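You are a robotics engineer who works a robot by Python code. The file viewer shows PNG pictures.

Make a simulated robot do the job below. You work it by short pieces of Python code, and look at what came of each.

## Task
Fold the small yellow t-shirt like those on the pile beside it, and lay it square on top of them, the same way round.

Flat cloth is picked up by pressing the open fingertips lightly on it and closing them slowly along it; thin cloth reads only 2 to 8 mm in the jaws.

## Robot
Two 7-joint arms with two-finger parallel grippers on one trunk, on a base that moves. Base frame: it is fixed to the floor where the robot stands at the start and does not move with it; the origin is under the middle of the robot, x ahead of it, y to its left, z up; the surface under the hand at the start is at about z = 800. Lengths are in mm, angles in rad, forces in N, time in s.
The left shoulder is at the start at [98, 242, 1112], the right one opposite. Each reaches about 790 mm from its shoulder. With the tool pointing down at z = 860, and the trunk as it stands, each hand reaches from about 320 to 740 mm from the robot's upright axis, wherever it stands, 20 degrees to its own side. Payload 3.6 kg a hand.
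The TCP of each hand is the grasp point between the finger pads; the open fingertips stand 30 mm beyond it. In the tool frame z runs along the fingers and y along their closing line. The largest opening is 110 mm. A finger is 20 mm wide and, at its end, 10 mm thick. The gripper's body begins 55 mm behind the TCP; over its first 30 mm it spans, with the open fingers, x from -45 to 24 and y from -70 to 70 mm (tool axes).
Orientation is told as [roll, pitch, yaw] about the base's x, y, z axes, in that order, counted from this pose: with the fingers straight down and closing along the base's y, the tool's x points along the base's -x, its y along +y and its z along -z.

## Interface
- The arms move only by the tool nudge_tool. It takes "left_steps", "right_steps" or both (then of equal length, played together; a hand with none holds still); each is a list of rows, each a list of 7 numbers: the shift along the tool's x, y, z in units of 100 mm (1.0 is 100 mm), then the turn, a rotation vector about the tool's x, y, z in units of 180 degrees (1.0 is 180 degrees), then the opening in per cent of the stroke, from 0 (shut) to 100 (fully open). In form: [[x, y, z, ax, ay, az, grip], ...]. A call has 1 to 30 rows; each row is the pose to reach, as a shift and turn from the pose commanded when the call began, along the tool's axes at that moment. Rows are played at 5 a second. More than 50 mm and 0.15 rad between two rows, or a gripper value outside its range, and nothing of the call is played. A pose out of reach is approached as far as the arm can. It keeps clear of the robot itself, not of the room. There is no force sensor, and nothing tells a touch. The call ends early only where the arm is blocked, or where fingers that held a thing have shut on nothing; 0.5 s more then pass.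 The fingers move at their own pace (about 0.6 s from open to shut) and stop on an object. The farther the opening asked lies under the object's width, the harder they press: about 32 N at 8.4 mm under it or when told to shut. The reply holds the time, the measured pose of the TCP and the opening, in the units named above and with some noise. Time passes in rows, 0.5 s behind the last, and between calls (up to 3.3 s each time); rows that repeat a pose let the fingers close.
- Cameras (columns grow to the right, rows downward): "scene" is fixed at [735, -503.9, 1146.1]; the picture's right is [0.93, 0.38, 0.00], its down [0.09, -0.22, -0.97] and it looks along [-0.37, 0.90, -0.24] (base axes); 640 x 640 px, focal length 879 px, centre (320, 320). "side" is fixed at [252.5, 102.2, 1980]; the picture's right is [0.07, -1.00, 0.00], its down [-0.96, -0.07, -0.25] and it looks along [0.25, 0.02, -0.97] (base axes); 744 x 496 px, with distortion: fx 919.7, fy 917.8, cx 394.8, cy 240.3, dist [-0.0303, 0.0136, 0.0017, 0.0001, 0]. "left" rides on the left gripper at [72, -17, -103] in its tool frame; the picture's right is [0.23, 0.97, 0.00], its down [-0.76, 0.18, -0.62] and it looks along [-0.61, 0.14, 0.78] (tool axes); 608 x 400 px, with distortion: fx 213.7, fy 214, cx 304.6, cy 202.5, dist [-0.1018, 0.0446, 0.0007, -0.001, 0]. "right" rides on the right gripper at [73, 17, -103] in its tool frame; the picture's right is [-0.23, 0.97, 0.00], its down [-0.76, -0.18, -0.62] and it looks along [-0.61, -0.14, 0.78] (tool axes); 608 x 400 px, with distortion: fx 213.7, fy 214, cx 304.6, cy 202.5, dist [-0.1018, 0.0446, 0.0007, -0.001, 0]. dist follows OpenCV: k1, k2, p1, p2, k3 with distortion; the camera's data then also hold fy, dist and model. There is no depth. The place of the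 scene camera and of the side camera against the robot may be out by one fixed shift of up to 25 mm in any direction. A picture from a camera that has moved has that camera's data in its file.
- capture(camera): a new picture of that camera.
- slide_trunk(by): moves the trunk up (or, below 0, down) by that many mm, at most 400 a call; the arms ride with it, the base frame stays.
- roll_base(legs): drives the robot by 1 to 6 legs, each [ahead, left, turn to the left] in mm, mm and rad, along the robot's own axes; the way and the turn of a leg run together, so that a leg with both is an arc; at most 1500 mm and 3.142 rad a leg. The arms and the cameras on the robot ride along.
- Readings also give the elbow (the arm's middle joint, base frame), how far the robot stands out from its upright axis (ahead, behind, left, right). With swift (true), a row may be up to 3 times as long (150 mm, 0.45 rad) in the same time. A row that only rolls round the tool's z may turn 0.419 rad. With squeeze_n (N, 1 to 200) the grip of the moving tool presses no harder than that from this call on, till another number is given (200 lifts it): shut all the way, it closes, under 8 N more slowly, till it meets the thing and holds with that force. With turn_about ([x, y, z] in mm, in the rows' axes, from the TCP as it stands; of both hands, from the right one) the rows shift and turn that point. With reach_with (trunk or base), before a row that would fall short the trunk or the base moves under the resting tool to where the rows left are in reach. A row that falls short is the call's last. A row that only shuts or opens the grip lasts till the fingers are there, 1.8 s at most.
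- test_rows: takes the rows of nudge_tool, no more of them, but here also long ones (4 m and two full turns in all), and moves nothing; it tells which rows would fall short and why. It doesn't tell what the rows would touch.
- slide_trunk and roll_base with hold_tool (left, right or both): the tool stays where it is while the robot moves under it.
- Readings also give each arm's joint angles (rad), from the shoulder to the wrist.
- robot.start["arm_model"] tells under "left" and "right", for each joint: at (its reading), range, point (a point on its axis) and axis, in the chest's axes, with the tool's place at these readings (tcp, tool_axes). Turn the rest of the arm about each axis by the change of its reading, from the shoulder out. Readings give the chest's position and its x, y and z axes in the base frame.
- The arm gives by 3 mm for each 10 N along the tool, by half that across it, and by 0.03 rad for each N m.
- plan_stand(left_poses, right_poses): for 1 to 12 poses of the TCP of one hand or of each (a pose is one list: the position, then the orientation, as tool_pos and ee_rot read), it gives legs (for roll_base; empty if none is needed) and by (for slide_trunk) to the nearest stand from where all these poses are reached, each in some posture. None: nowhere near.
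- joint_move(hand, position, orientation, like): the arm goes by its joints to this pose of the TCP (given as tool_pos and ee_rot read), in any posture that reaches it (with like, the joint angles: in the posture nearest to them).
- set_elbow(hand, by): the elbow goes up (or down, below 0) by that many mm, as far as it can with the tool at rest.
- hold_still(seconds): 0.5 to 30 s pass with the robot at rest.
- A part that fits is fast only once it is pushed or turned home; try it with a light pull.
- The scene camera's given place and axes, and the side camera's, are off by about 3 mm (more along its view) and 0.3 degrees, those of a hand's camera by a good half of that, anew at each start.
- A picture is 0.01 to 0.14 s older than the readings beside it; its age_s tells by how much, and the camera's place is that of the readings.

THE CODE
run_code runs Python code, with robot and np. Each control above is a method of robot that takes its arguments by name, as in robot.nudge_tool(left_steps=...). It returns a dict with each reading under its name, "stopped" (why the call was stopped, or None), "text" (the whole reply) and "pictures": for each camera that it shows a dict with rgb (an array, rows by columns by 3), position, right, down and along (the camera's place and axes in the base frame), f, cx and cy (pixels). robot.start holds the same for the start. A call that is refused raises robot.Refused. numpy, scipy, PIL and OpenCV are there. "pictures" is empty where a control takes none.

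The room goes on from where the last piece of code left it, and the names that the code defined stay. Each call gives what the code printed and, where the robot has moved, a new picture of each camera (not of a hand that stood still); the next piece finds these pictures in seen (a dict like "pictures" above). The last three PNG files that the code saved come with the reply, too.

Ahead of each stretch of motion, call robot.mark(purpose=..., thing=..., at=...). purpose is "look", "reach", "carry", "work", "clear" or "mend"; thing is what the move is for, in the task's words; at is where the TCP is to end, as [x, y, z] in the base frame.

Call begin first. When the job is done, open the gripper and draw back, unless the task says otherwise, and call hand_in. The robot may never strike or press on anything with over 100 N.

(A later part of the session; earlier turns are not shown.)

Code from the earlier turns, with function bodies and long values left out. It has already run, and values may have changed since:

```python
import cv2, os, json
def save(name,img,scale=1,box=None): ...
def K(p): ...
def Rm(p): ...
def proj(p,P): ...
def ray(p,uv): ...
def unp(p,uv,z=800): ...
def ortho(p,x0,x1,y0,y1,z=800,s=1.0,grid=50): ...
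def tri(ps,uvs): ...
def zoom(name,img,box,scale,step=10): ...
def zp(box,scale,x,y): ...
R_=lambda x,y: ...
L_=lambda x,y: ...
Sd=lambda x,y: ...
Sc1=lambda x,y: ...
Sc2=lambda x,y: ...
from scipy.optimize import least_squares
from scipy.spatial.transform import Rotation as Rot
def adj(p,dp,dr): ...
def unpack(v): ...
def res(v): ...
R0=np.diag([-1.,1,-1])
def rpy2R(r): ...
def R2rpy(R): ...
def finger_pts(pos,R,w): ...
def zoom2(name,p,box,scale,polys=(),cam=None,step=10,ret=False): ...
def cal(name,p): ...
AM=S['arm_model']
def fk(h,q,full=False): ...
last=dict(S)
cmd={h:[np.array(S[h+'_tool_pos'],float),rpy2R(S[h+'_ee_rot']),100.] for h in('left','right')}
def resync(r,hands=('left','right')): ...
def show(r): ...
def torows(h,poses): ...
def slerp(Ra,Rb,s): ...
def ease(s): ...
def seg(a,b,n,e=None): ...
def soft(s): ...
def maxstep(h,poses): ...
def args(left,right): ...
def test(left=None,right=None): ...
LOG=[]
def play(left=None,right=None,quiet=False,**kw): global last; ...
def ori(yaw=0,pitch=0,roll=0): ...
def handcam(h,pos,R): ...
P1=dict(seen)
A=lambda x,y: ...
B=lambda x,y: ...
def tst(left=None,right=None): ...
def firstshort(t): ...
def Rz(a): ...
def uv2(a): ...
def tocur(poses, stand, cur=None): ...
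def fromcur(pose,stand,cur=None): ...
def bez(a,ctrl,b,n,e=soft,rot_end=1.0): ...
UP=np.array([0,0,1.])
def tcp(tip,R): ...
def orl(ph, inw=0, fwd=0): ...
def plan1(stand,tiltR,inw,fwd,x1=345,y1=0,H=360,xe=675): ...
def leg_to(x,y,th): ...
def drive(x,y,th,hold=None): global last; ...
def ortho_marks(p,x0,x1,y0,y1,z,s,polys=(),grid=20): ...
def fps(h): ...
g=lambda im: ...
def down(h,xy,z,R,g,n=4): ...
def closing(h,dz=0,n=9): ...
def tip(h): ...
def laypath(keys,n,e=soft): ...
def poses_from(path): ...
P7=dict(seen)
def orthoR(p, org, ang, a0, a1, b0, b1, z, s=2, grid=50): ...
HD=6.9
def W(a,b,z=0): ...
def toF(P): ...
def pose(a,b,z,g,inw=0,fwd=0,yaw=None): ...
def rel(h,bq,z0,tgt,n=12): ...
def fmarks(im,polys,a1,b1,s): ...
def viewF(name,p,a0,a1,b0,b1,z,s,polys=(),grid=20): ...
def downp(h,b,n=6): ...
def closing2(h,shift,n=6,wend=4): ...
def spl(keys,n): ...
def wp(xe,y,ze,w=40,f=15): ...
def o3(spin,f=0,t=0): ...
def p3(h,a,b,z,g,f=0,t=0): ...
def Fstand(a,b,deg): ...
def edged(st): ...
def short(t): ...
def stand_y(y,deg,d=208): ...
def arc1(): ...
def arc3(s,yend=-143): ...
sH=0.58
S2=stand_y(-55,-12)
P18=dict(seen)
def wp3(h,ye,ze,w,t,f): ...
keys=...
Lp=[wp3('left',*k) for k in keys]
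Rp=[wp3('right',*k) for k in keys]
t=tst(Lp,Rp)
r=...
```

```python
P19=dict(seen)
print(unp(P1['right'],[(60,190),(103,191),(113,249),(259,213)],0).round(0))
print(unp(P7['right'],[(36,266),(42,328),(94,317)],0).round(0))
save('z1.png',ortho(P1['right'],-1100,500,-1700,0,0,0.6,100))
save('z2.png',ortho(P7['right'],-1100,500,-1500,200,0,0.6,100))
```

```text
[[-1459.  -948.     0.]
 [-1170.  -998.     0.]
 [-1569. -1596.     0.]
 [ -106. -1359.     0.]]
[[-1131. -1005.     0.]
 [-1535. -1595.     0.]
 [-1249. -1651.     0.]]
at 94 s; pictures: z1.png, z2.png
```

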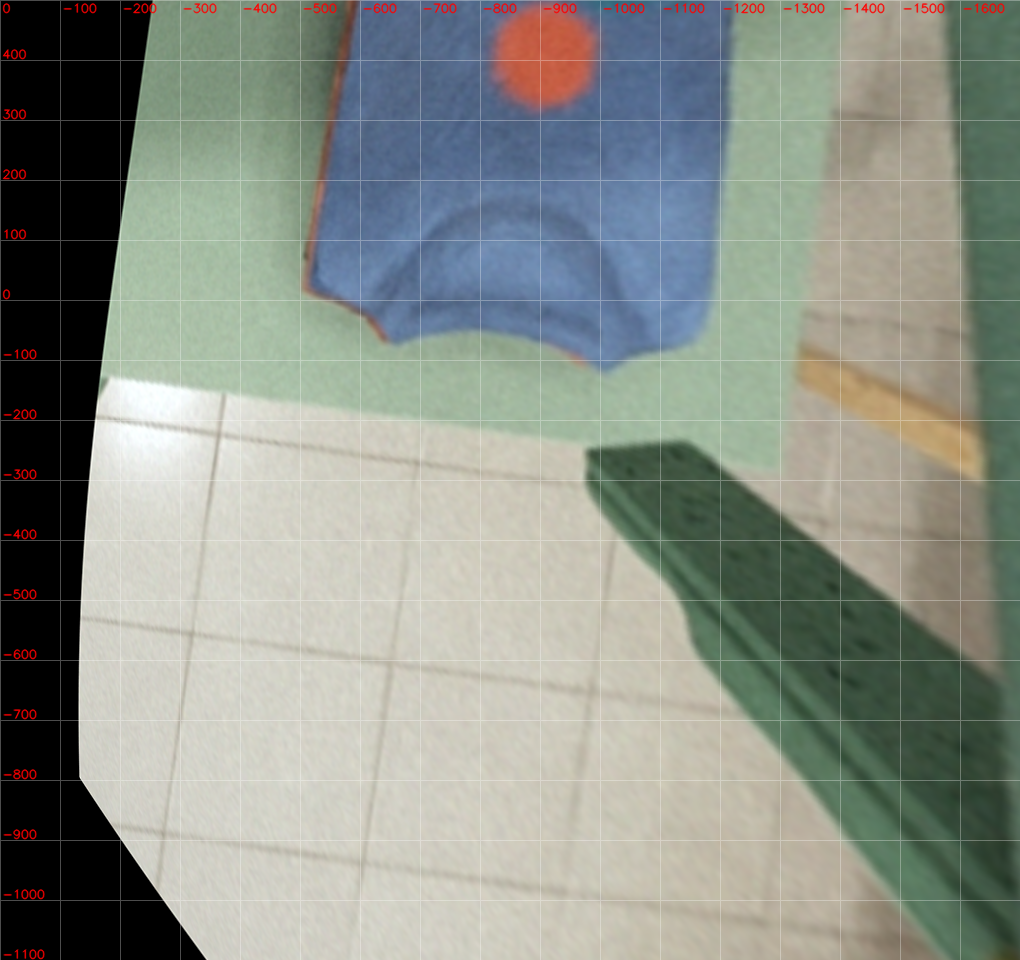

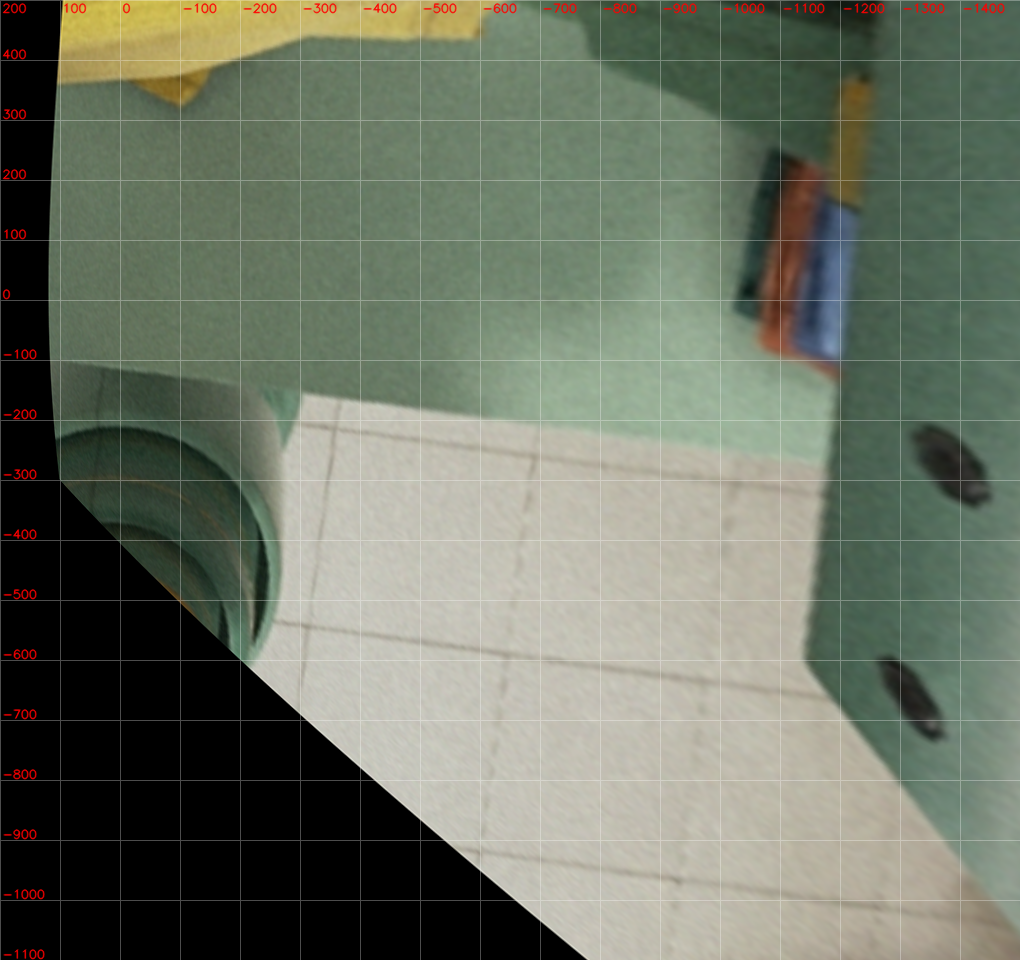

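```python
CH_p=np.array([80.,0,1115.8]); CH_R=np.array([[0.9758,0,-0.2188],[0,1,0],[0.2188,0,0.9758]]).T
def fkr(h,q):
    P,Rt,pts,ax=fk(h,q,True); return CH_p+CH_R@P,CH_R@Rt,CH_p+pts@CH_R.T
def ik(h,P,R,q0,w=0.02):
    rg=np.array(AM[h]['range']); q0=np.clip(q0,rg[:,0]+1e-3,rg[:,1]-1e-3)
    def f(q):
        p,Rt,_=fkr(h,q); return np.r_[(p-P)/100,Rot.from_matrix(R.T@Rt).as_rotvec()*2,w*(q-q0)]
    s=least_squares(f,q0,bounds=(rg[:,0],rg[:,1])); return s.x,np.linalg.norm(s.fun[:6])
def og(h,phi): return Rot.from_euler('y',-phi,degrees=True).as_matrix()@Rz(np.radians(-90 if h=='left' else 90))@R0
def rp(h,x,z,phi,dy=64,y0=0):
    R=og(h,phi); return tcp([x,y0+(dy if h=='left' else -dy),z],R),R
seq=[(540,880,-25),(440,960,-8),(345,1060,8),(400,1085,25),(470,1020,45),(520,930,65),(540,850,78),(530,808,85),(470,808,85)]
for h,q in(('left',np.array([1.6,0.3,-1.4,0.9,2.0,-2.0,0.])),('right',np.array([1.6,0.3,-1.4,0.9,-2.0,2.0,1.6]))):
    for x,z,phi in seq:
        P,R=rp(h,x,z,phi); q,e=ik(h,P,R,q); print(h,(x,z,phi),q.round(2),round(e,3),fkr(h,q)[2][3].round(0))
```

```text
left (540, 880, -25) [ 1.71  0.12 -1.53  0.92  2.68 -2.35  0.14] 0.0 [ 411.  250. 1088.]
left (440, 960, -8) [ 1.88  0.42 -1.46  1.81  2.55 -2.12  0.58] 0.0 [ 395.  341. 1141.]
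left (345, 1060, 8) [ 2.26  0.44 -1.38  2.2   2.68 -2.03  0.91] 0.0 [ 360.  348. 1249.]
left (400, 1085, 25) [ 2.29  0.44 -1.39  2.21  2.47 -2.11  0.93] 0.0 [ 354.  348. 1259.]
left (470, 1020, 45) [ 2.05  0.43 -1.55  2.35  1.86 -2.19  1.07] 0.0 [ 385.  345. 1189.]
left (520, 930, 65) [ 1.81  0.37 -1.93  2.31  1.11 -2.25  1.23] 0.0 [ 400.  330. 1107.]
left (540, 850, 78) [ 1.63  0.27 -2.2   2.06  0.71 -2.29  1.42] 0.0 [ 399.  301. 1044.]
left (530, 808, 85) [ 1.46  0.22 -2.27  1.9   0.56 -2.39  1.53] 0.0 [386. 288. 994.]
left (470, 808, 85) [ 1.27  0.28 -2.18  2.02  0.53 -2.64  1.53] 0.0 [356. 306. 946.]
right (540, 880, -25) [ 1.76  0.12 -1.63  0.92 -2.06  2.27  1.58] 0.0 [ 412. -250. 1099.]
right (440, 960, -8) [ 1.77  0.4  -1.34  1.81 -2.22  2.28  2.19] 0.0 [ 398. -337. 1114.]
right (345, 1060, 8) [ 1.98  0.35 -1.12  2.2  -2.2   2.47  2.52] 0.0 [ 393. -326. 1182.]
right (400, 1085, 25) [ 2.12  0.39 -1.22  2.2  -2.38  2.4   2.47] 0.0 [ 378. -337. 1218.]
right (470, 1020, 45) [ 2.02  0.43 -1.52  2.35 -2.86  2.23  2.63] 0.0 [ 387. -344. 1181.]
right (520, 930, 65) [ 2.17  0.28 -2.03  2.21 -2.86  1.81  3.  ] 0.586 [ 389. -303. 1213.]
right (540, 850, 78) [ 2.06  0.06 -2.19  1.94 -2.86  1.78  3.  ] 1.199 [ 405. -238. 1178.]
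right (530, 808, 85) [ 1.96 -0.24 -2.37  1.71 -2.86  1.97  3.  ] 1.508 [ 396. -147. 1141.]
right (470, 808, 85) [ 1.97 -0.4  -2.38  1.8  -2.86  2.22  3.  ] 1.594 [ 378. -101. 1141.]
at 94 s; pictures: none, as the robot has not moved
```

```python
rng=np.random.default_rng(0)
def track(h,seq,q,nsub=3,dy=64):
    out=[]; prev=None
    for k in seq:
        ks=[np.array(k,float)] if prev is None else [prev+(np.array(k)-prev)*i/nsub for i in range(1,nsub+1)]
        for kk in ks:
            P,R=rp(h,*kk,dy=dy); qn,e=ik(h,P,R,q)
            if e>0.02 or (prev is not None and np.abs(qn-q).max()>0.7): return out,False
            q=qn
        out.append(q); prev=np.array(k,float)
    return out,True
sq=seq[::-1][1:]
found=[]
for it in range(60):
    q=np.r_[1.4,0.3,-2.0,1.9,rng.uniform(-2.8,2.8,3)]
    P,R=rp('right',*sq[0]); q,e=ik('right',P,R,q,0.01)
    if e>0.02 or any(np.abs(q[4:]-f[4:]).max()<0.6 for f in found): continue
    found.append(q); out,ok=track('right',sq,q); print(q.round(2),ok,len(out),out[-1].round(2),fkr('right',q)[2][3].round(0))
```

```text
[ 0.43  0.33 -1.07  1.9  -0.69 -1.34  0.19] False 3 [ 0.49  0.02 -0.76  2.31  0.09 -1.94 -0.38] [ 175. -319.  818.]
[ 1.62  0.06 -2.47  1.9   0.88 -2.5   1.85] True 8 [ 1.83  0.11 -1.78  0.92  2.79 -2.15 -0.03] [ 403. -243. 1036.]
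[ 0.87  0.44 -1.59  1.9   1.73  1.83  2.66] False 4 [ 1.69  0.37 -1.23  2.35  2.74  2.86  1.93] [ 278. -347.  877.]
[ 1.14  0.4  -1.89  1.9   0.04 -2.08  0.99] True 8 [ 1.56  0.08 -1.17  0.92  2.65 -2.72  0.45] [ 330. -337.  923.]
at 94 s; pictures: none, as the robot has not moved
```

```python
def toW(P,R,st=None):
    st=st or last['robot x, y, heading']; return np.array([st[0],st[1],0])+Rz(st[2])@P,Rz(st[2])@R
qR=np.array(last['right_joint angles'])
Rr=ori(15,-20); Pr=np.array([440,-300,1010.])
qs,e=ik('right',Pr,Rr,qR); print(qs.round(2),e)
for (x,z,phi,dy) in [(430,930,70,230),(430,880,80,200),(440,960,60,250)]:
    P,R=rp('right',x,z,phi,dy); qe,e=ik('right',P,R,np.array([1.14,0.4,-1.89,1.9,0.04,-2.08,0.99])); print('end',qe.round(2),round(e,3))
    print([ (lambda a:(a[0]+a[1][:,2]*30).round(0).tolist())(fkr('right',qs+(qe-qs)*s)) for s in np.linspace(0,1,7)])
# left press and turn
Cw=W(606,-115); b=last['robot x, y, heading']
def dragpose(s,z,g=100):
    Ct=np.array([b[0],b[1],0])+uv2(np.degrees(b[2]))*600; rot=(np.degrees(b[2])+180)-(HD+90)
    c=Cw+(Ct-Cw)*s; Rr=Rz(np.radians(rot*s)); R=Rr@o3(-179.9)
    return (tcp(c+Rr@(W(660+4,-112+7)-Cw)+UP*z,R),R,g)
rt=toW(Pr,Rr)
Ls=[dragpose(0,850),dragpose(0,808)]+[dragpose(s,808) for s in(0.25,0.5,0.75,1)]
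Rs=[(rt[0],rt[1],55)]*6
print(short(tst(Ls,Rs)))
```

```text
[ 2.39  1.32 -1.94  2.3  -2.04  1.64 -2.91] 0.00039546511542082503
end [ 1.28  1.02 -1.98  2.51  0.01 -2.03  0.91] 0.701
[[450.0, -297.0, 982.0], [440.0, -182.0, 956.0], [427.0, -93.0, 976.0], [446.0, -62.0, 1006.0], [485.0, -91.0, 999.0], [500.0, -156.0, 948.0], [469.0, -225.0, 890.0]]
end [ 1.15  0.92 -2.02  2.51 -0.06 -2.19  0.97] 0.107
[[450.0, -297.0, 982.0], [440.0, -177.0, 949.0], [422.0, -83.0, 963.0], [436.0, -48.0, 989.0], [468.0, -75.0, 978.0], [474.0, -137.0, 925.0], [434.0, -199.0, 874.0]]
end [ 1.76  1.25 -1.62  2.51  1.13 -1.52  0.25] 0.792
[[450.0, -297.0, 982.0], [421.0, -178.0, 999.0], [413.0, -99.0, 1067.0], [452.0, -86.0, 1130.0], [516.0, -127.0, 1126.0], [545.0, -191.0, 1049.0], [504.0, -255.0, 951.0]]
every row is in reach
at 94 s; pictures: scene, side
```

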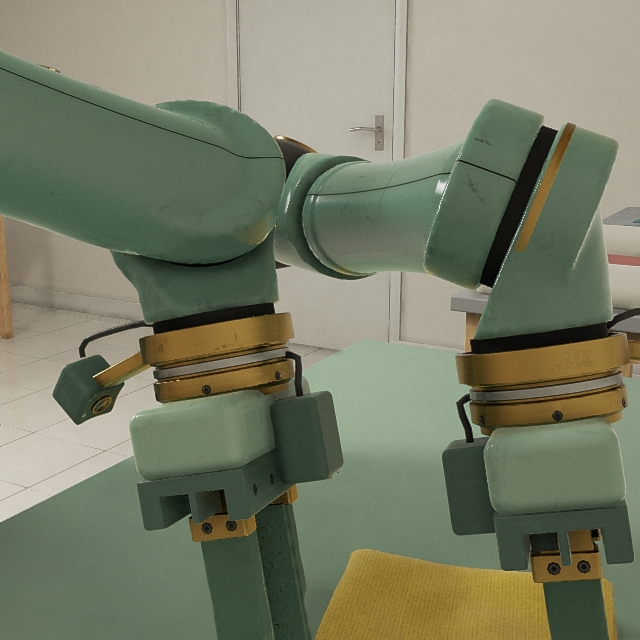

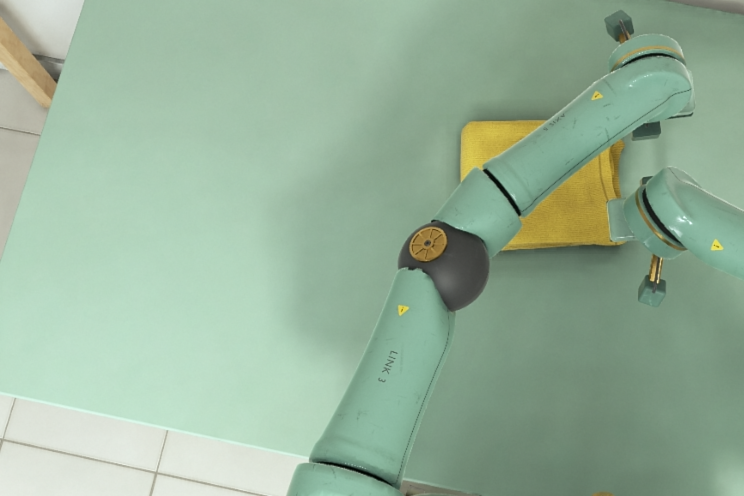

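```python
a=dragpose(0,807.5); n=13
Lp=bez(tuple(cmd['left']),[a[0]+UP*85,a[0]+UP*50],a,n,lambda s:0.5*ease(s)+0.5*(1-(1-s)**1.7),rot_end=0.6)
Rp=bez(tuple(cmd['right']),[cmd['right'][0]+UP*50-uv2(-12+90)*120],(rt[0],rt[1],62),n,lambda s:0.5*ease(s)+0.5*(1-(1-s)**1.3))
print(maxstep('left',Lp),maxstep('right',Rp))
t=tst(Lp,Rp); print(t)
if t.startswith('every'):
    robot.mark(purpose='reach',thing='folded yellow t-shirt',at=a[0].tolist())
    r=play(Lp,Rp)
```

```text
(np.float64(16.2), 0.05) (np.float64(33.9), 0.024)
every row is in reach
t 97.6 stopped None
left [709.9 -53.4 839.8] d [-2.1 -1.3  2.3] rpy [-0.006, -0.003, -3.027] w 109.9 q [1.487, 0.164, -1.122, 0.77, 1.731, -1.983, -1.632] elb [479.9, 121.0, 1031.1]
right [ 398.  -441.6 1010. ] d [-0.8  0.   0. ] rpy [0.003, -0.346, 0.051] w 69.0 q [2.534, 1.302, -2.096, 2.299, -1.991, 1.583, -2.902] elb [100.9, -618.0, 1174.1]
base [32.3, -55.4, -0.213] chest [109.7, -71.3, 1116.1] [0.9535, -0.2078, -0.2182] trunk [-229.0, 534.0] out [750.0, 310.0, 340.0, 610.0]
at 98 s; pictures: scene, right, left, side
```

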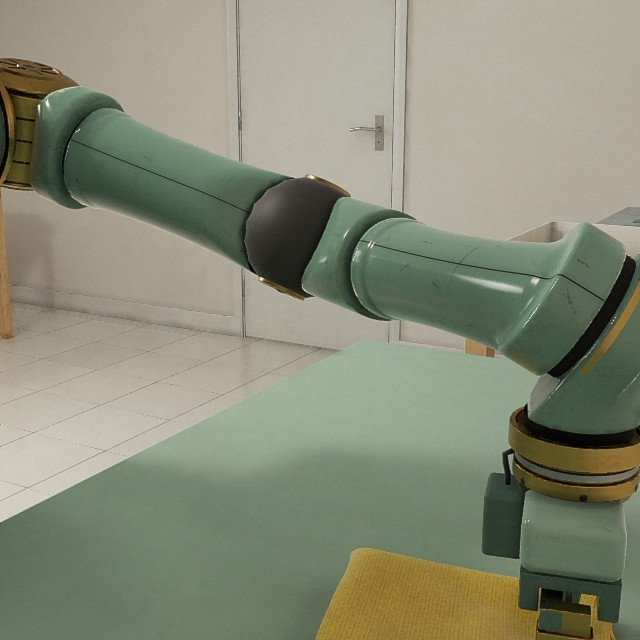

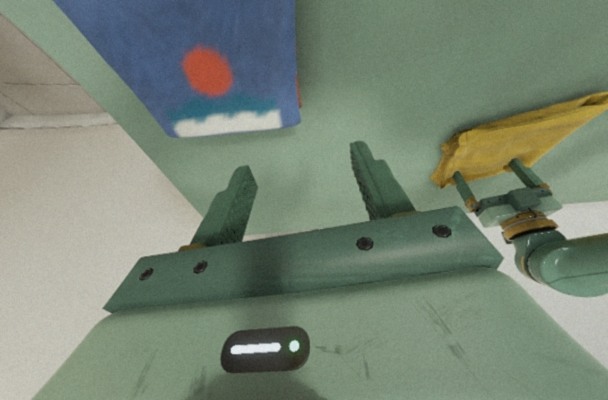

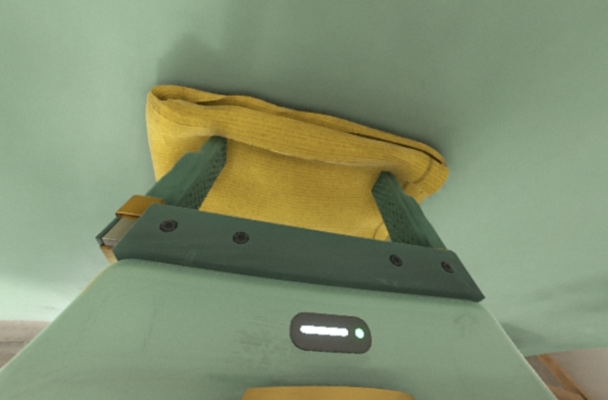

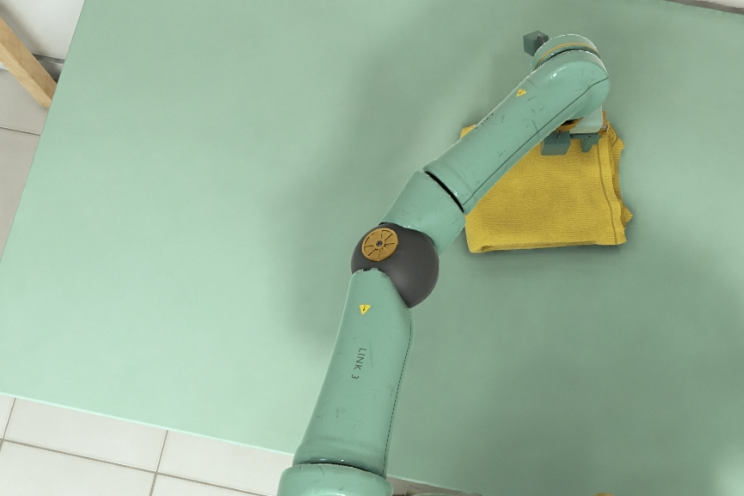

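```python
P20=dict(seen)
robot.mark(purpose='carry',thing='folded yellow t-shirt',at=dragpose(1,808.3)[0].tolist())
Lp=[dragpose(s,808.3) for s in(0.02,0.06,0.12,0.19,0.25)]
r=play(Lp,None)
```

```text
t 99.0 stopped None
left [693.4 -65.1 839.5] d [-1.5 -1.1  1.2] rpy [-0.003, -0.004, -2.715] w 109.9 q [1.468, 0.188, -1.143, 0.885, 1.765, -2.011, -1.223] elb [479.1, 129.1, 1024.9]
right [ 398.2 -441.7 1010. ] d [-0.6 -0.1  0. ] rpy [0.003, -0.346, 0.051] w 69.0 q [2.534, 1.3, -2.096, 2.299, -1.991, 1.583, -2.902] elb [102.1, -617.8, 1174.0]
base [32.3, -55.4, -0.213] chest [109.8, -71.4, 1116.1] [0.9535, -0.2078, -0.2183] trunk [-229.0, 534.0] out [720.0, 310.0, 350.0, 610.0]
at 99 s; pictures: scene, left, side
```

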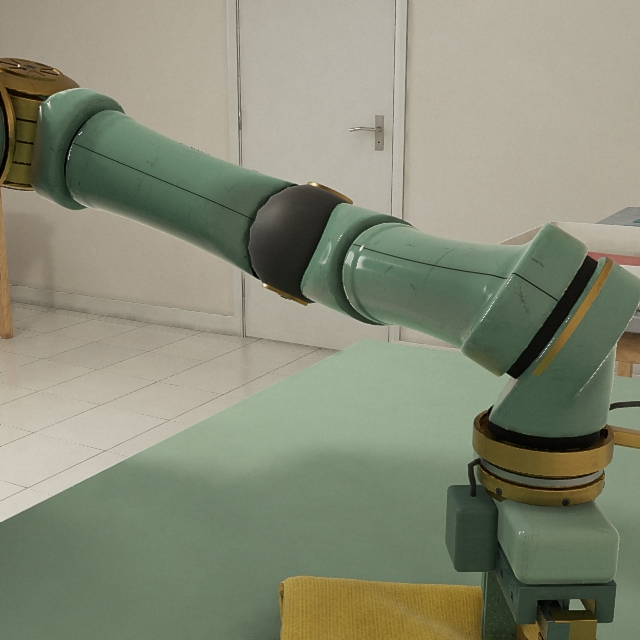

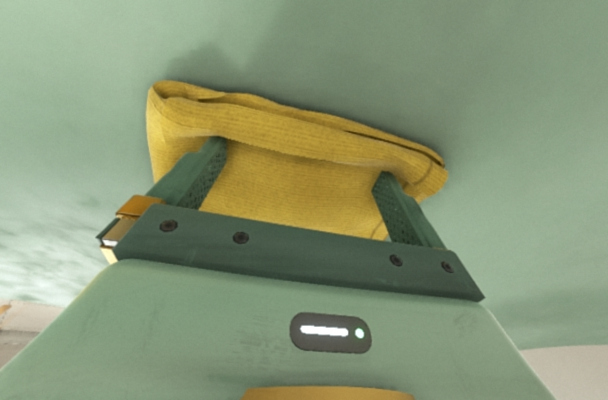

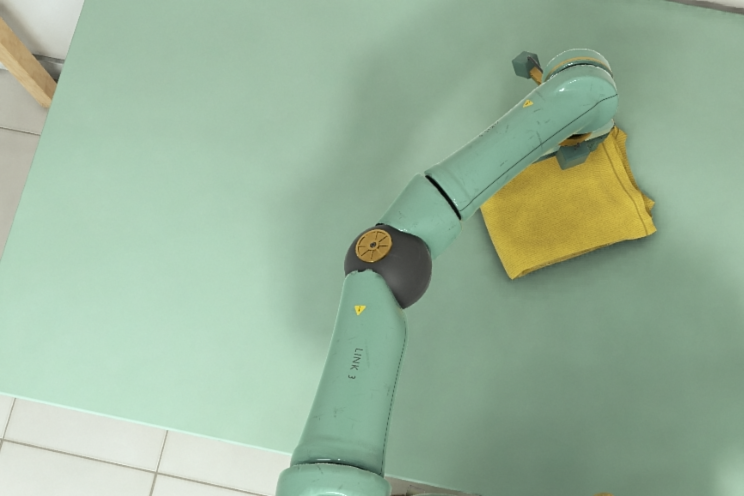

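```python
P21=dict(seen)
def packview(p,s,z=812):
    Ct=np.array([b[0],b[1],0])+uv2(np.degrees(b[2]))*600; rot=(np.degrees(b[2])+180)-(HD+90)
    c=Cw+(Ct-Cw)*s
    return orthoR(cal('side',p),c,HD+rot*s,-130,120,-150,140,z,3,50)
save('z1.png',np.hstack([packview(P20['side'],0),packview(P21['side'],0.25)]))
```

```text
at 99 s; pictures: z1.png
```

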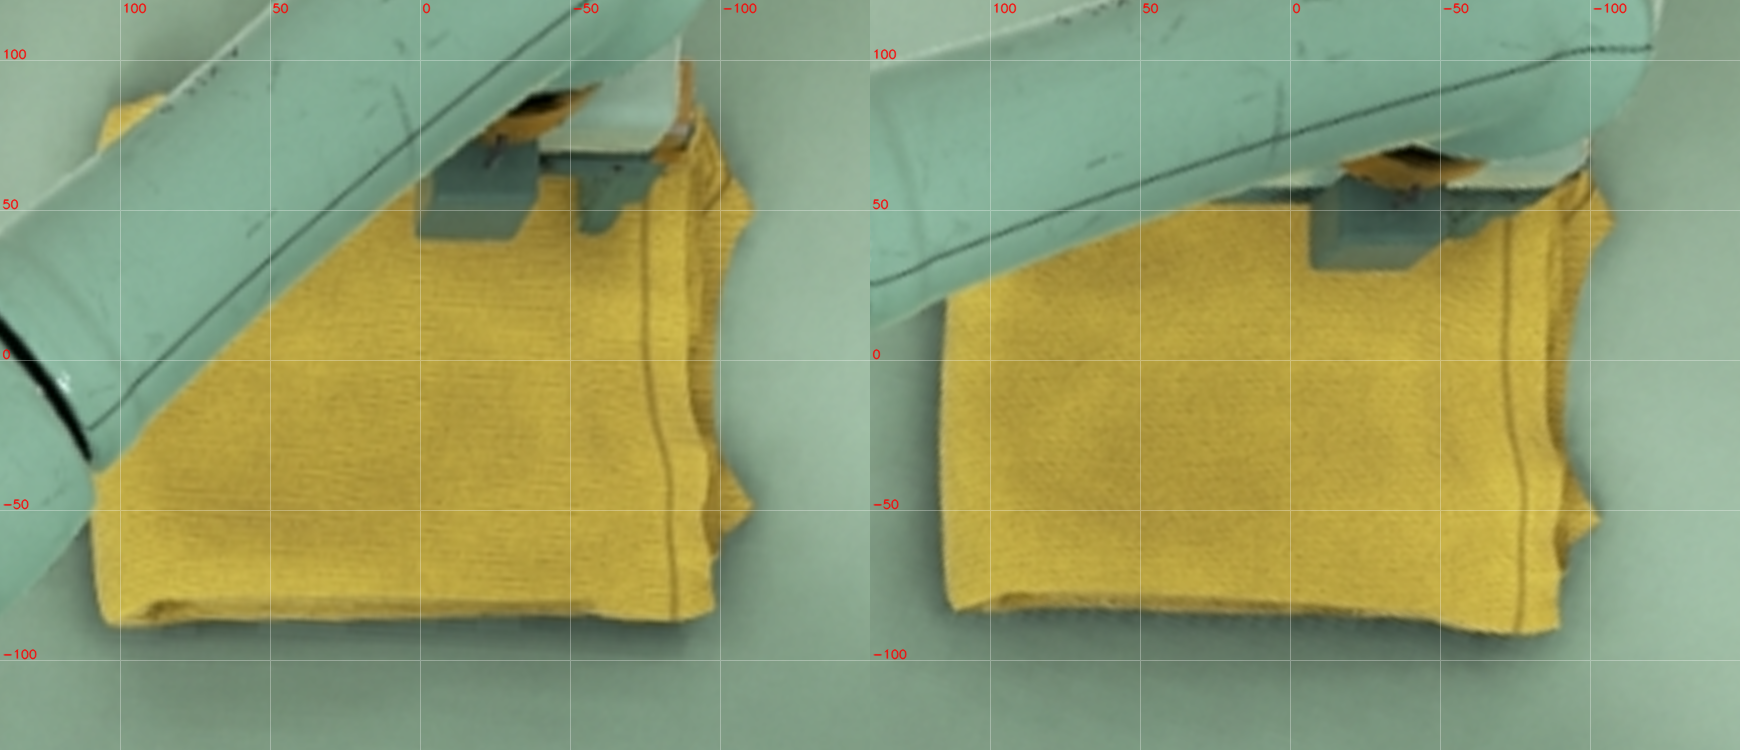

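```python
n=12
Lp=[dragpose(0.25+0.78*soft(i/n),808.3) for i in range(1,n+1)]
print(maxstep('left',Lp)); t=tst(Lp,None); print(t)
if t.startswith('every'):
    r=play(Lp,None)
    P22={'side':robot.capture(camera='side')['pictures']['side']}
    save('z1.png',orthoR(cal('side',P22['side']),(0,0),-7.9,480,800,-260,60,812,3,50))
```

```text
(np.float64(10.8), 0.1)
every row is in reach
t 102.2 stopped None
left [ 616.2 -127.6  839.8] d [-1.6 -0.8  1.5] rpy [0.0, 0.005, -1.752] w 109.9 q [1.491, 0.19, -1.335, 1.197, 1.883, -1.988, 0.08] elb [480.1, 128.0, 1024.9]
right [ 398.1 -441.7 1010. ] d [-0.7 -0.1  0. ] rpy [0.003, -0.346, 0.051] w 69.0 q [2.536, 1.3, -2.094, 2.299, -1.991, 1.587, -2.902] elb [102.1, -618.0, 1172.8]
base [32.3, -55.4, -0.213] chest [109.7, -71.7, 1115.4] [0.9533, -0.2077, -0.2191] trunk [-229.0, 534.0] out [650.0, 310.0, 340.0, 610.0]
at 102 s; pictures: scene, left, side, z1.png
```

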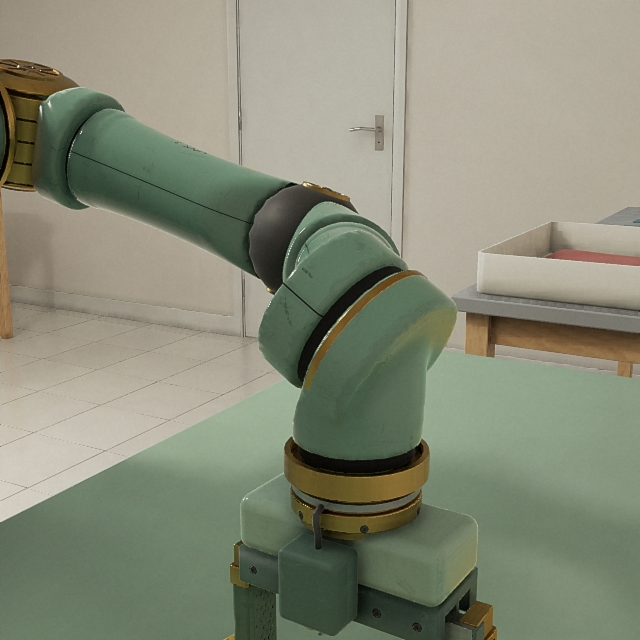

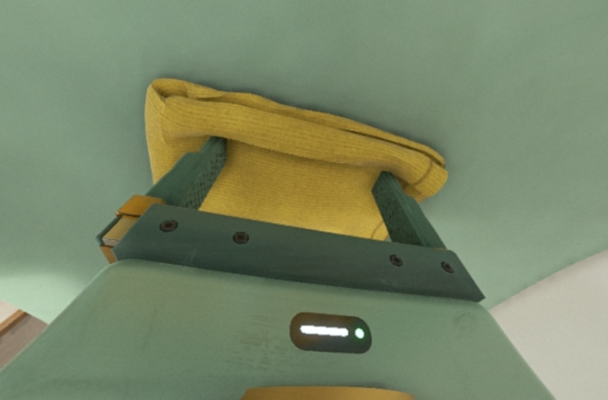

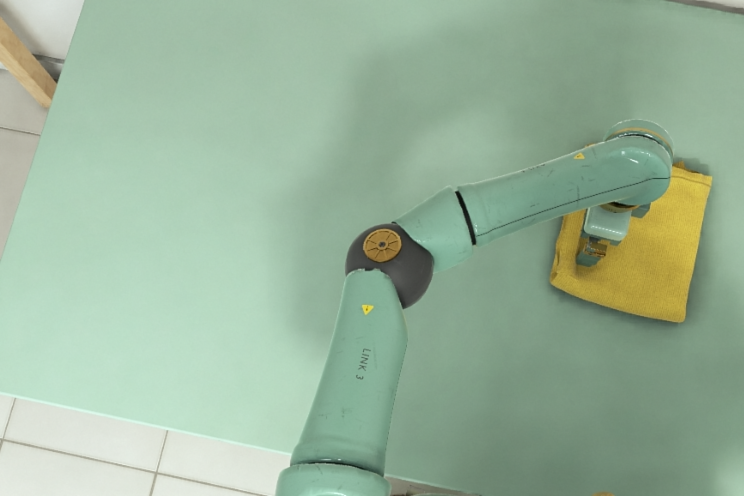

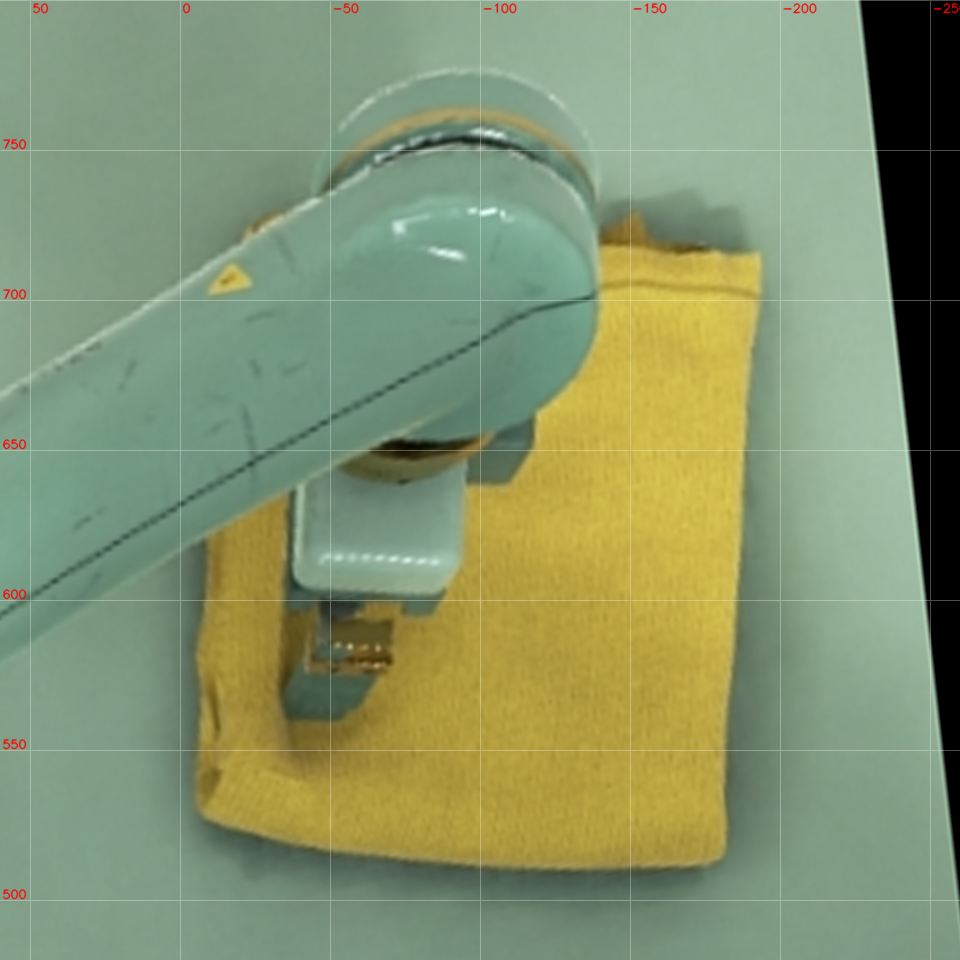

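```python
TA=-7.9
def Tw(a,b,z=0): return uv2(TA)*a+uv2(TA+90)*b+UP*z
def toT(P): P=np.asarray(P); return np.stack([P@uv2(TA),P@uv2(TA+90),P[...,2]],-1)
b=last['robot x, y, heading']
loc=Rz(-b[2])@(Tw(512,-93)-np.array([b[0],b[1],0])); print(loc)
th=np.radians(TA); nb=Tw(216,-170)-Rz(th)@loc; print(nb,toT(nb))
S3=(nb[0],nb[1],th)
robot.mark(purpose='carry',thing='folded yellow t-shirt',at=fromcur(tuple(cmd['left']),S3)[0].tolist())
r=drive(*S3)
```

```text
[474.25437233  -6.9929419    0.        ]
[-278.20783082 -125.96437865    0.        ] [-258.25437233 -163.0070581     0.        ]
leg [-2.93494e+02 -1.23707e+02  7.50000e-02]
t 114.0 stopped None
left [ 308.3 -155.3  840.2] d [-1.8  0.3  1.9] rpy [0.0, 0.004, -1.675] w 109.9 q [1.491, 0.192, -1.335, 1.201, 1.885, -1.988, 0.082] elb [153.9, 88.9, 1025.0]
right [ 115.4 -486.4 1010.3] d [ 0.1 -0.4  0.3] rpy [0.003, -0.345, 0.126] w 69.0 q [2.538, 1.302, -2.094, 2.297, -1.991, 1.588, -2.908] elb [-167.1, -683.0, 1173.0]
base [-279.1, -128.3, -0.138] chest [-200.5, -138.3, 1115.6] [0.9665, -0.1342, -0.2189] trunk [-229.0, 535.0] out [650.0, 300.0, 340.0, 610.0]
at 114 s; pictures: scene, right, left, side
```

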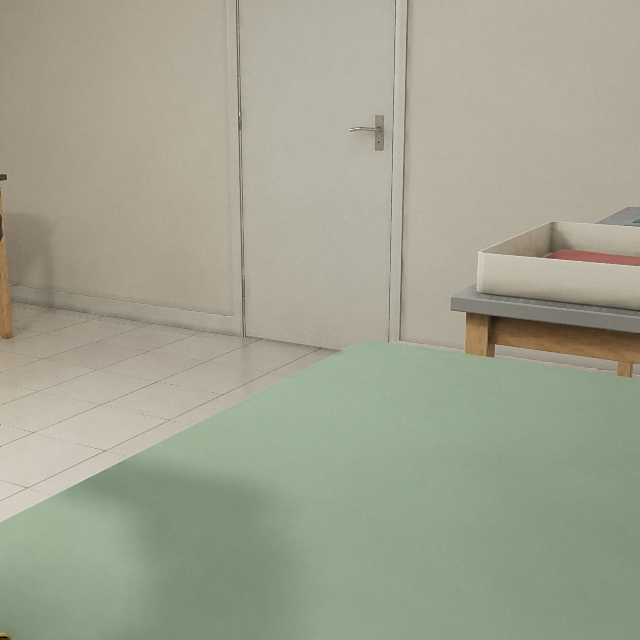

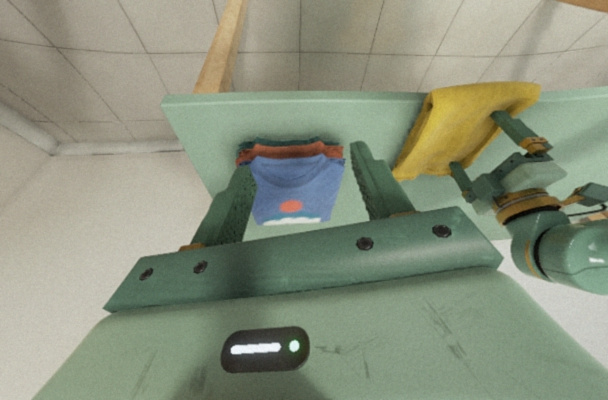

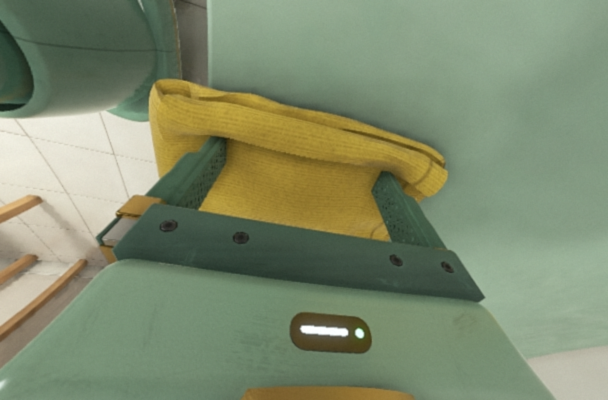

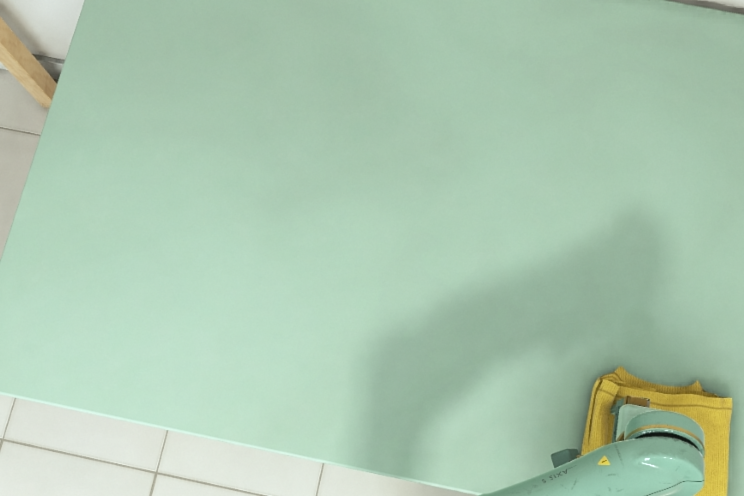

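```python
P23=dict(seen)
def viewT(name,p,a0,a1,b0,b1,z,s,polys=(),grid=20,ret=False):
    im=orthoR(p,(0,0),TA,a0,a1,b0,b1,z,s,grid)
    for poly in polys:
        f=toT(np.asarray(poly)); q=np.c_[(b1-f[:,1])*s,(a1-f[:,0])*s].round().astype(np.int32); cv2.polylines(im,[q],True,(255,0,0),1,cv2.LINE_AA)
    if ret: return im
    save(name,im)
a=viewT('',P23['left'],180,460,-200,-20,801,3.5,fps('left'),ret=True); c=viewT('',cal('side',P23['side']),180,460,-280,-60,812,3.5,ret=True)
save('z1.png',np.hstack([a,c]))
zoom('z2.png',P23['right']['rgb'],(150,60,570,240),3)
viewT('z3.png',P23['right'],180,540,-620,-40,798,2.2)
```

```text
at 114 s; pictures: z1.png, z2.png, z3.png
```

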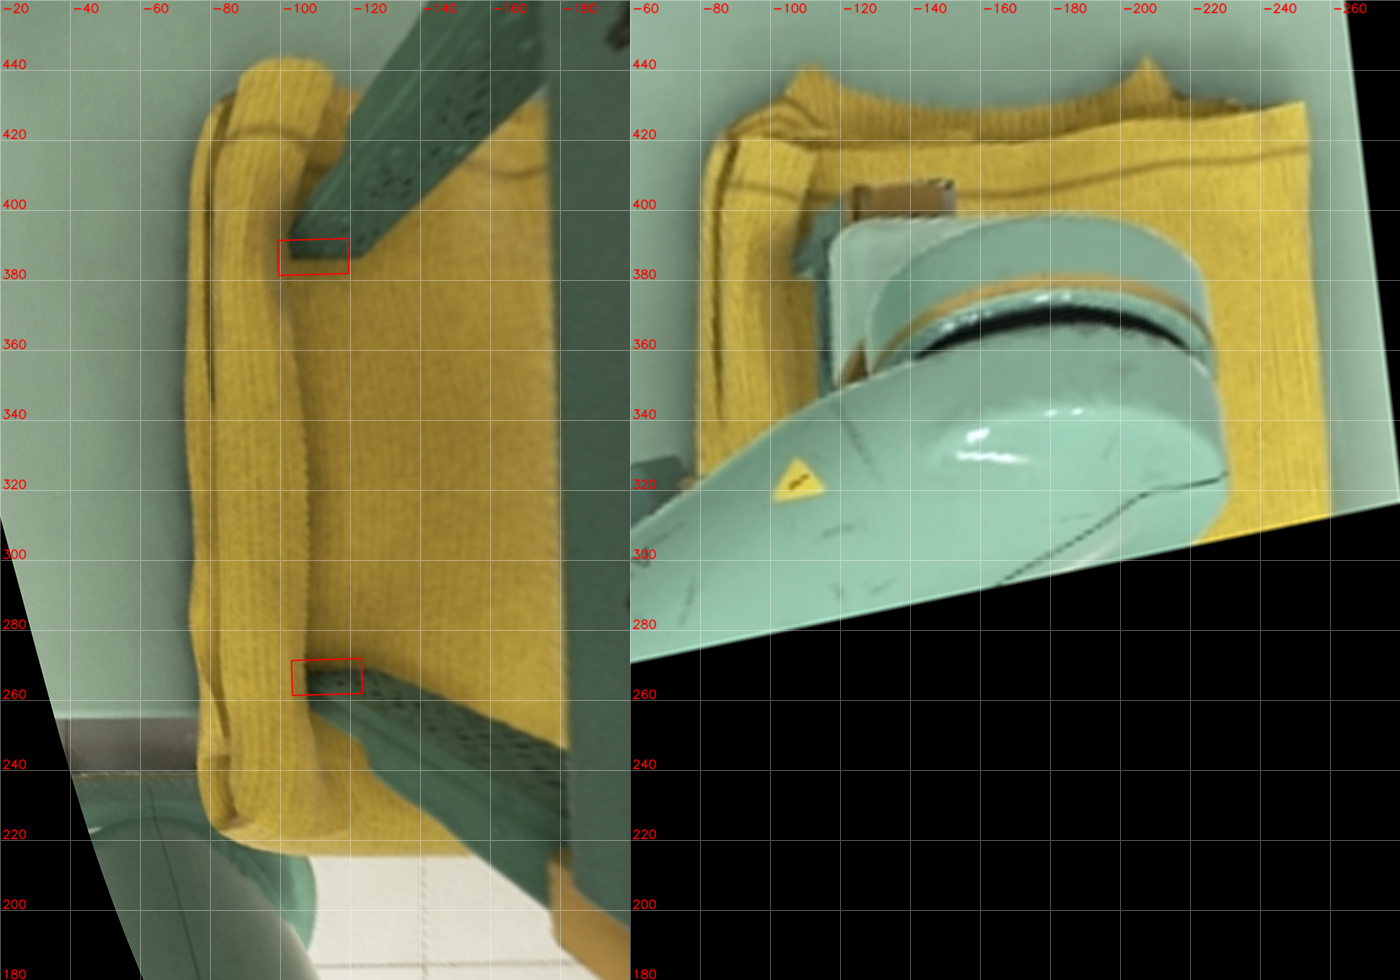

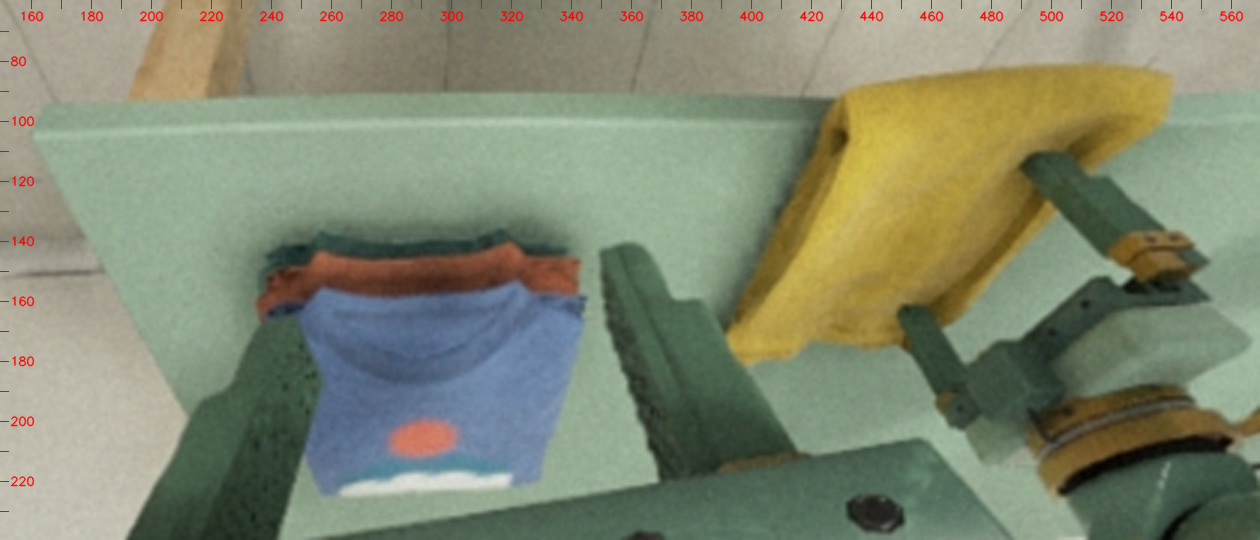

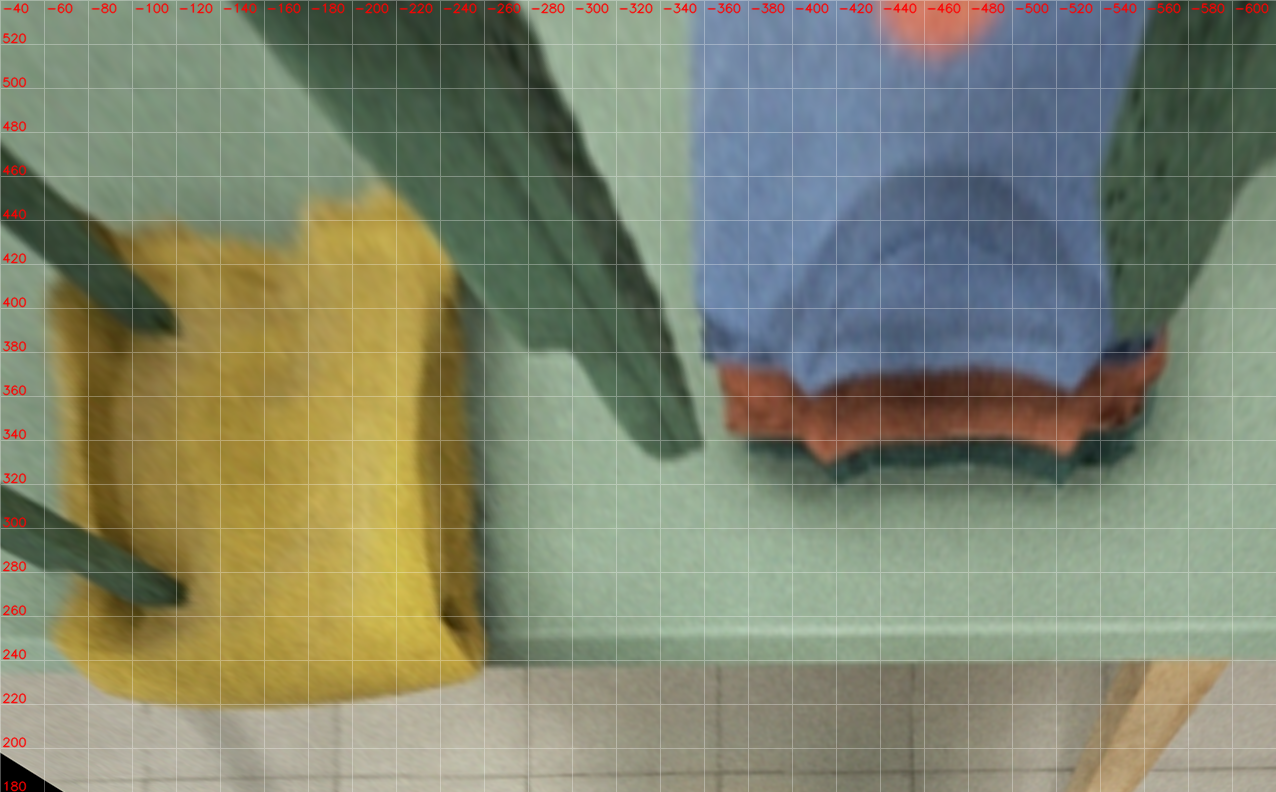

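```python
OFF={'left':np.array([4,6,3.]),'right':np.array([1,2,0.])}
def pT(h,a,yc,z,phi,g,dy=62,dyaw=0):
    R=Rz(np.radians(TA+dyaw))@og(h,phi); o=OFF[h]; s=dy if h=='left' else -dy
    return (tcp(Tw(a+o[0],yc+o[1],z+o[2])+uv2(TA+dyaw+90)*s,R),R,g)
YC=-171
Ls=[pT('left',310,YC,880,5,90),pT('left',240,YC,900,45,70),pT('left',200,YC,860,75,64),pT('left',200,YC,810,85,64),pT('left',246,YC,808,85,64),pT('left',246,YC,808,85,0),
    pT('left',262,YC,860,75,0),pT('left',280,YC,950,50,0),pT('left',250,YC,1040,30,0),pT('left',150,YC,1090,15,0)]
print(short(tst(Ls,None)))
# lay-down as seen from a stand at the pile
for ax in (-30,-60):
    st=Tw(ax,-463); st=(st[0],st[1],np.radians(TA))
    Ld=[pT('left',320,-463,1085,12,0),pT('left',380,-463,1040,5,0),pT('left',450,-463,960,-10,0),pT('left',505,-463,880,-30,0),pT('left',540,-463,900,-20,40)]
    print(ax,short(tst(Ls[:7]+tocur(Ld,st),None)))
```

```text
every row is in reach
-30 every row is in reach
-60 every row is in reach
at 114 s; pictures: scene, side
```

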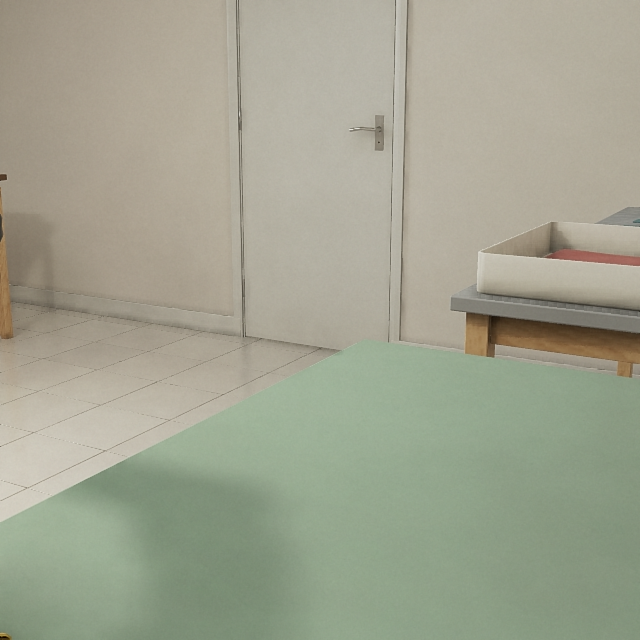

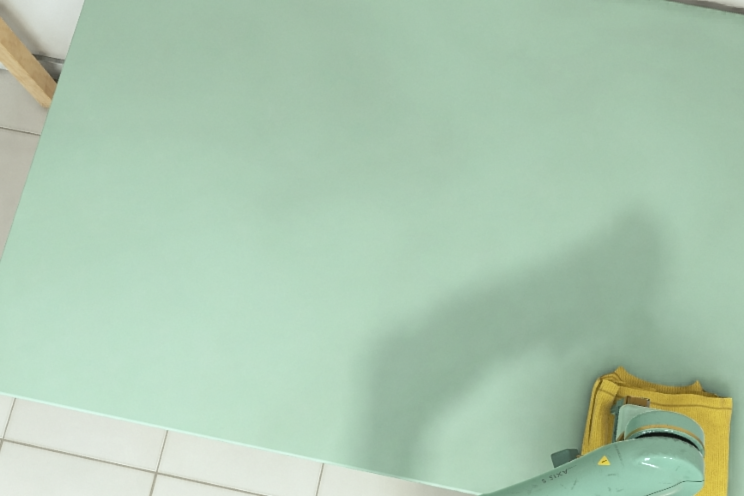

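```python
resync(last,('right',))
b=last['robot x, y, heading']
def toRob(P,R): return Rz(-b[2])@(P-np.array([b[0],b[1],0])),Rz(-b[2])@R
tg=pT('right',185,YC-15,860,75,62)
P,R=toRob(tg[0],tg[1]); qs=np.array(last['right_joint angles'])
qe,e=ik('right',P,R,np.array([1.35,0.4,-2.0,2.1,0.4,-2.2,1.2])); print(qe.round(2),e,fkr('right',qe)[2][3].round(0))
path=[(lambda a:(a[0]+a[1][:,2]*30).round(0).tolist())(fkr('right',qs+(qe-qs)*s)) for s in np.linspace(0,1,9)]; print(path)
if e<0.02 and min(p[2] for p in path)>850:
    robot.mark(purpose='reach',thing='folded yellow t-shirt',at=pT('right',246,YC,808,85,62)[0].tolist())
    r=robot.joint_move(hand='right',position=tg[0].tolist(),orientation=R2rpy(tg[1]).tolist(),like=qe.tolist())
    last=r; LOG.append(r); cmd['right']=[tg[0],tg[1],62.]; show(r)
```

```text
[ 1.13  0.46 -1.85  2.35  0.48 -2.57  1.1 ] 0.00023813297300341046 [ 324. -355.  925.]
[[450.0, -298.0, 984.0], [449.0, -188.0, 965.0], [437.0, -88.0, 975.0], [439.0, -21.0, 1002.0], [466.0, 4.0, 1016.0], [499.0, -4.0, 996.0], [510.0, -33.0, 945.0], [488.0, -64.0, 892.0], [445.0, -81.0, 860.0]]
Traceback (most recent call last):
  File "code68", line 11, in <module>
    r=robot.joint_move(hand='right',position=tg[0].tolist(),orientation=R2rpy(tg[1]).tolist(),like=qe.tolist())
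Refused: it found no way there; nothing moved
at 114 s; pictures: scene, side
```

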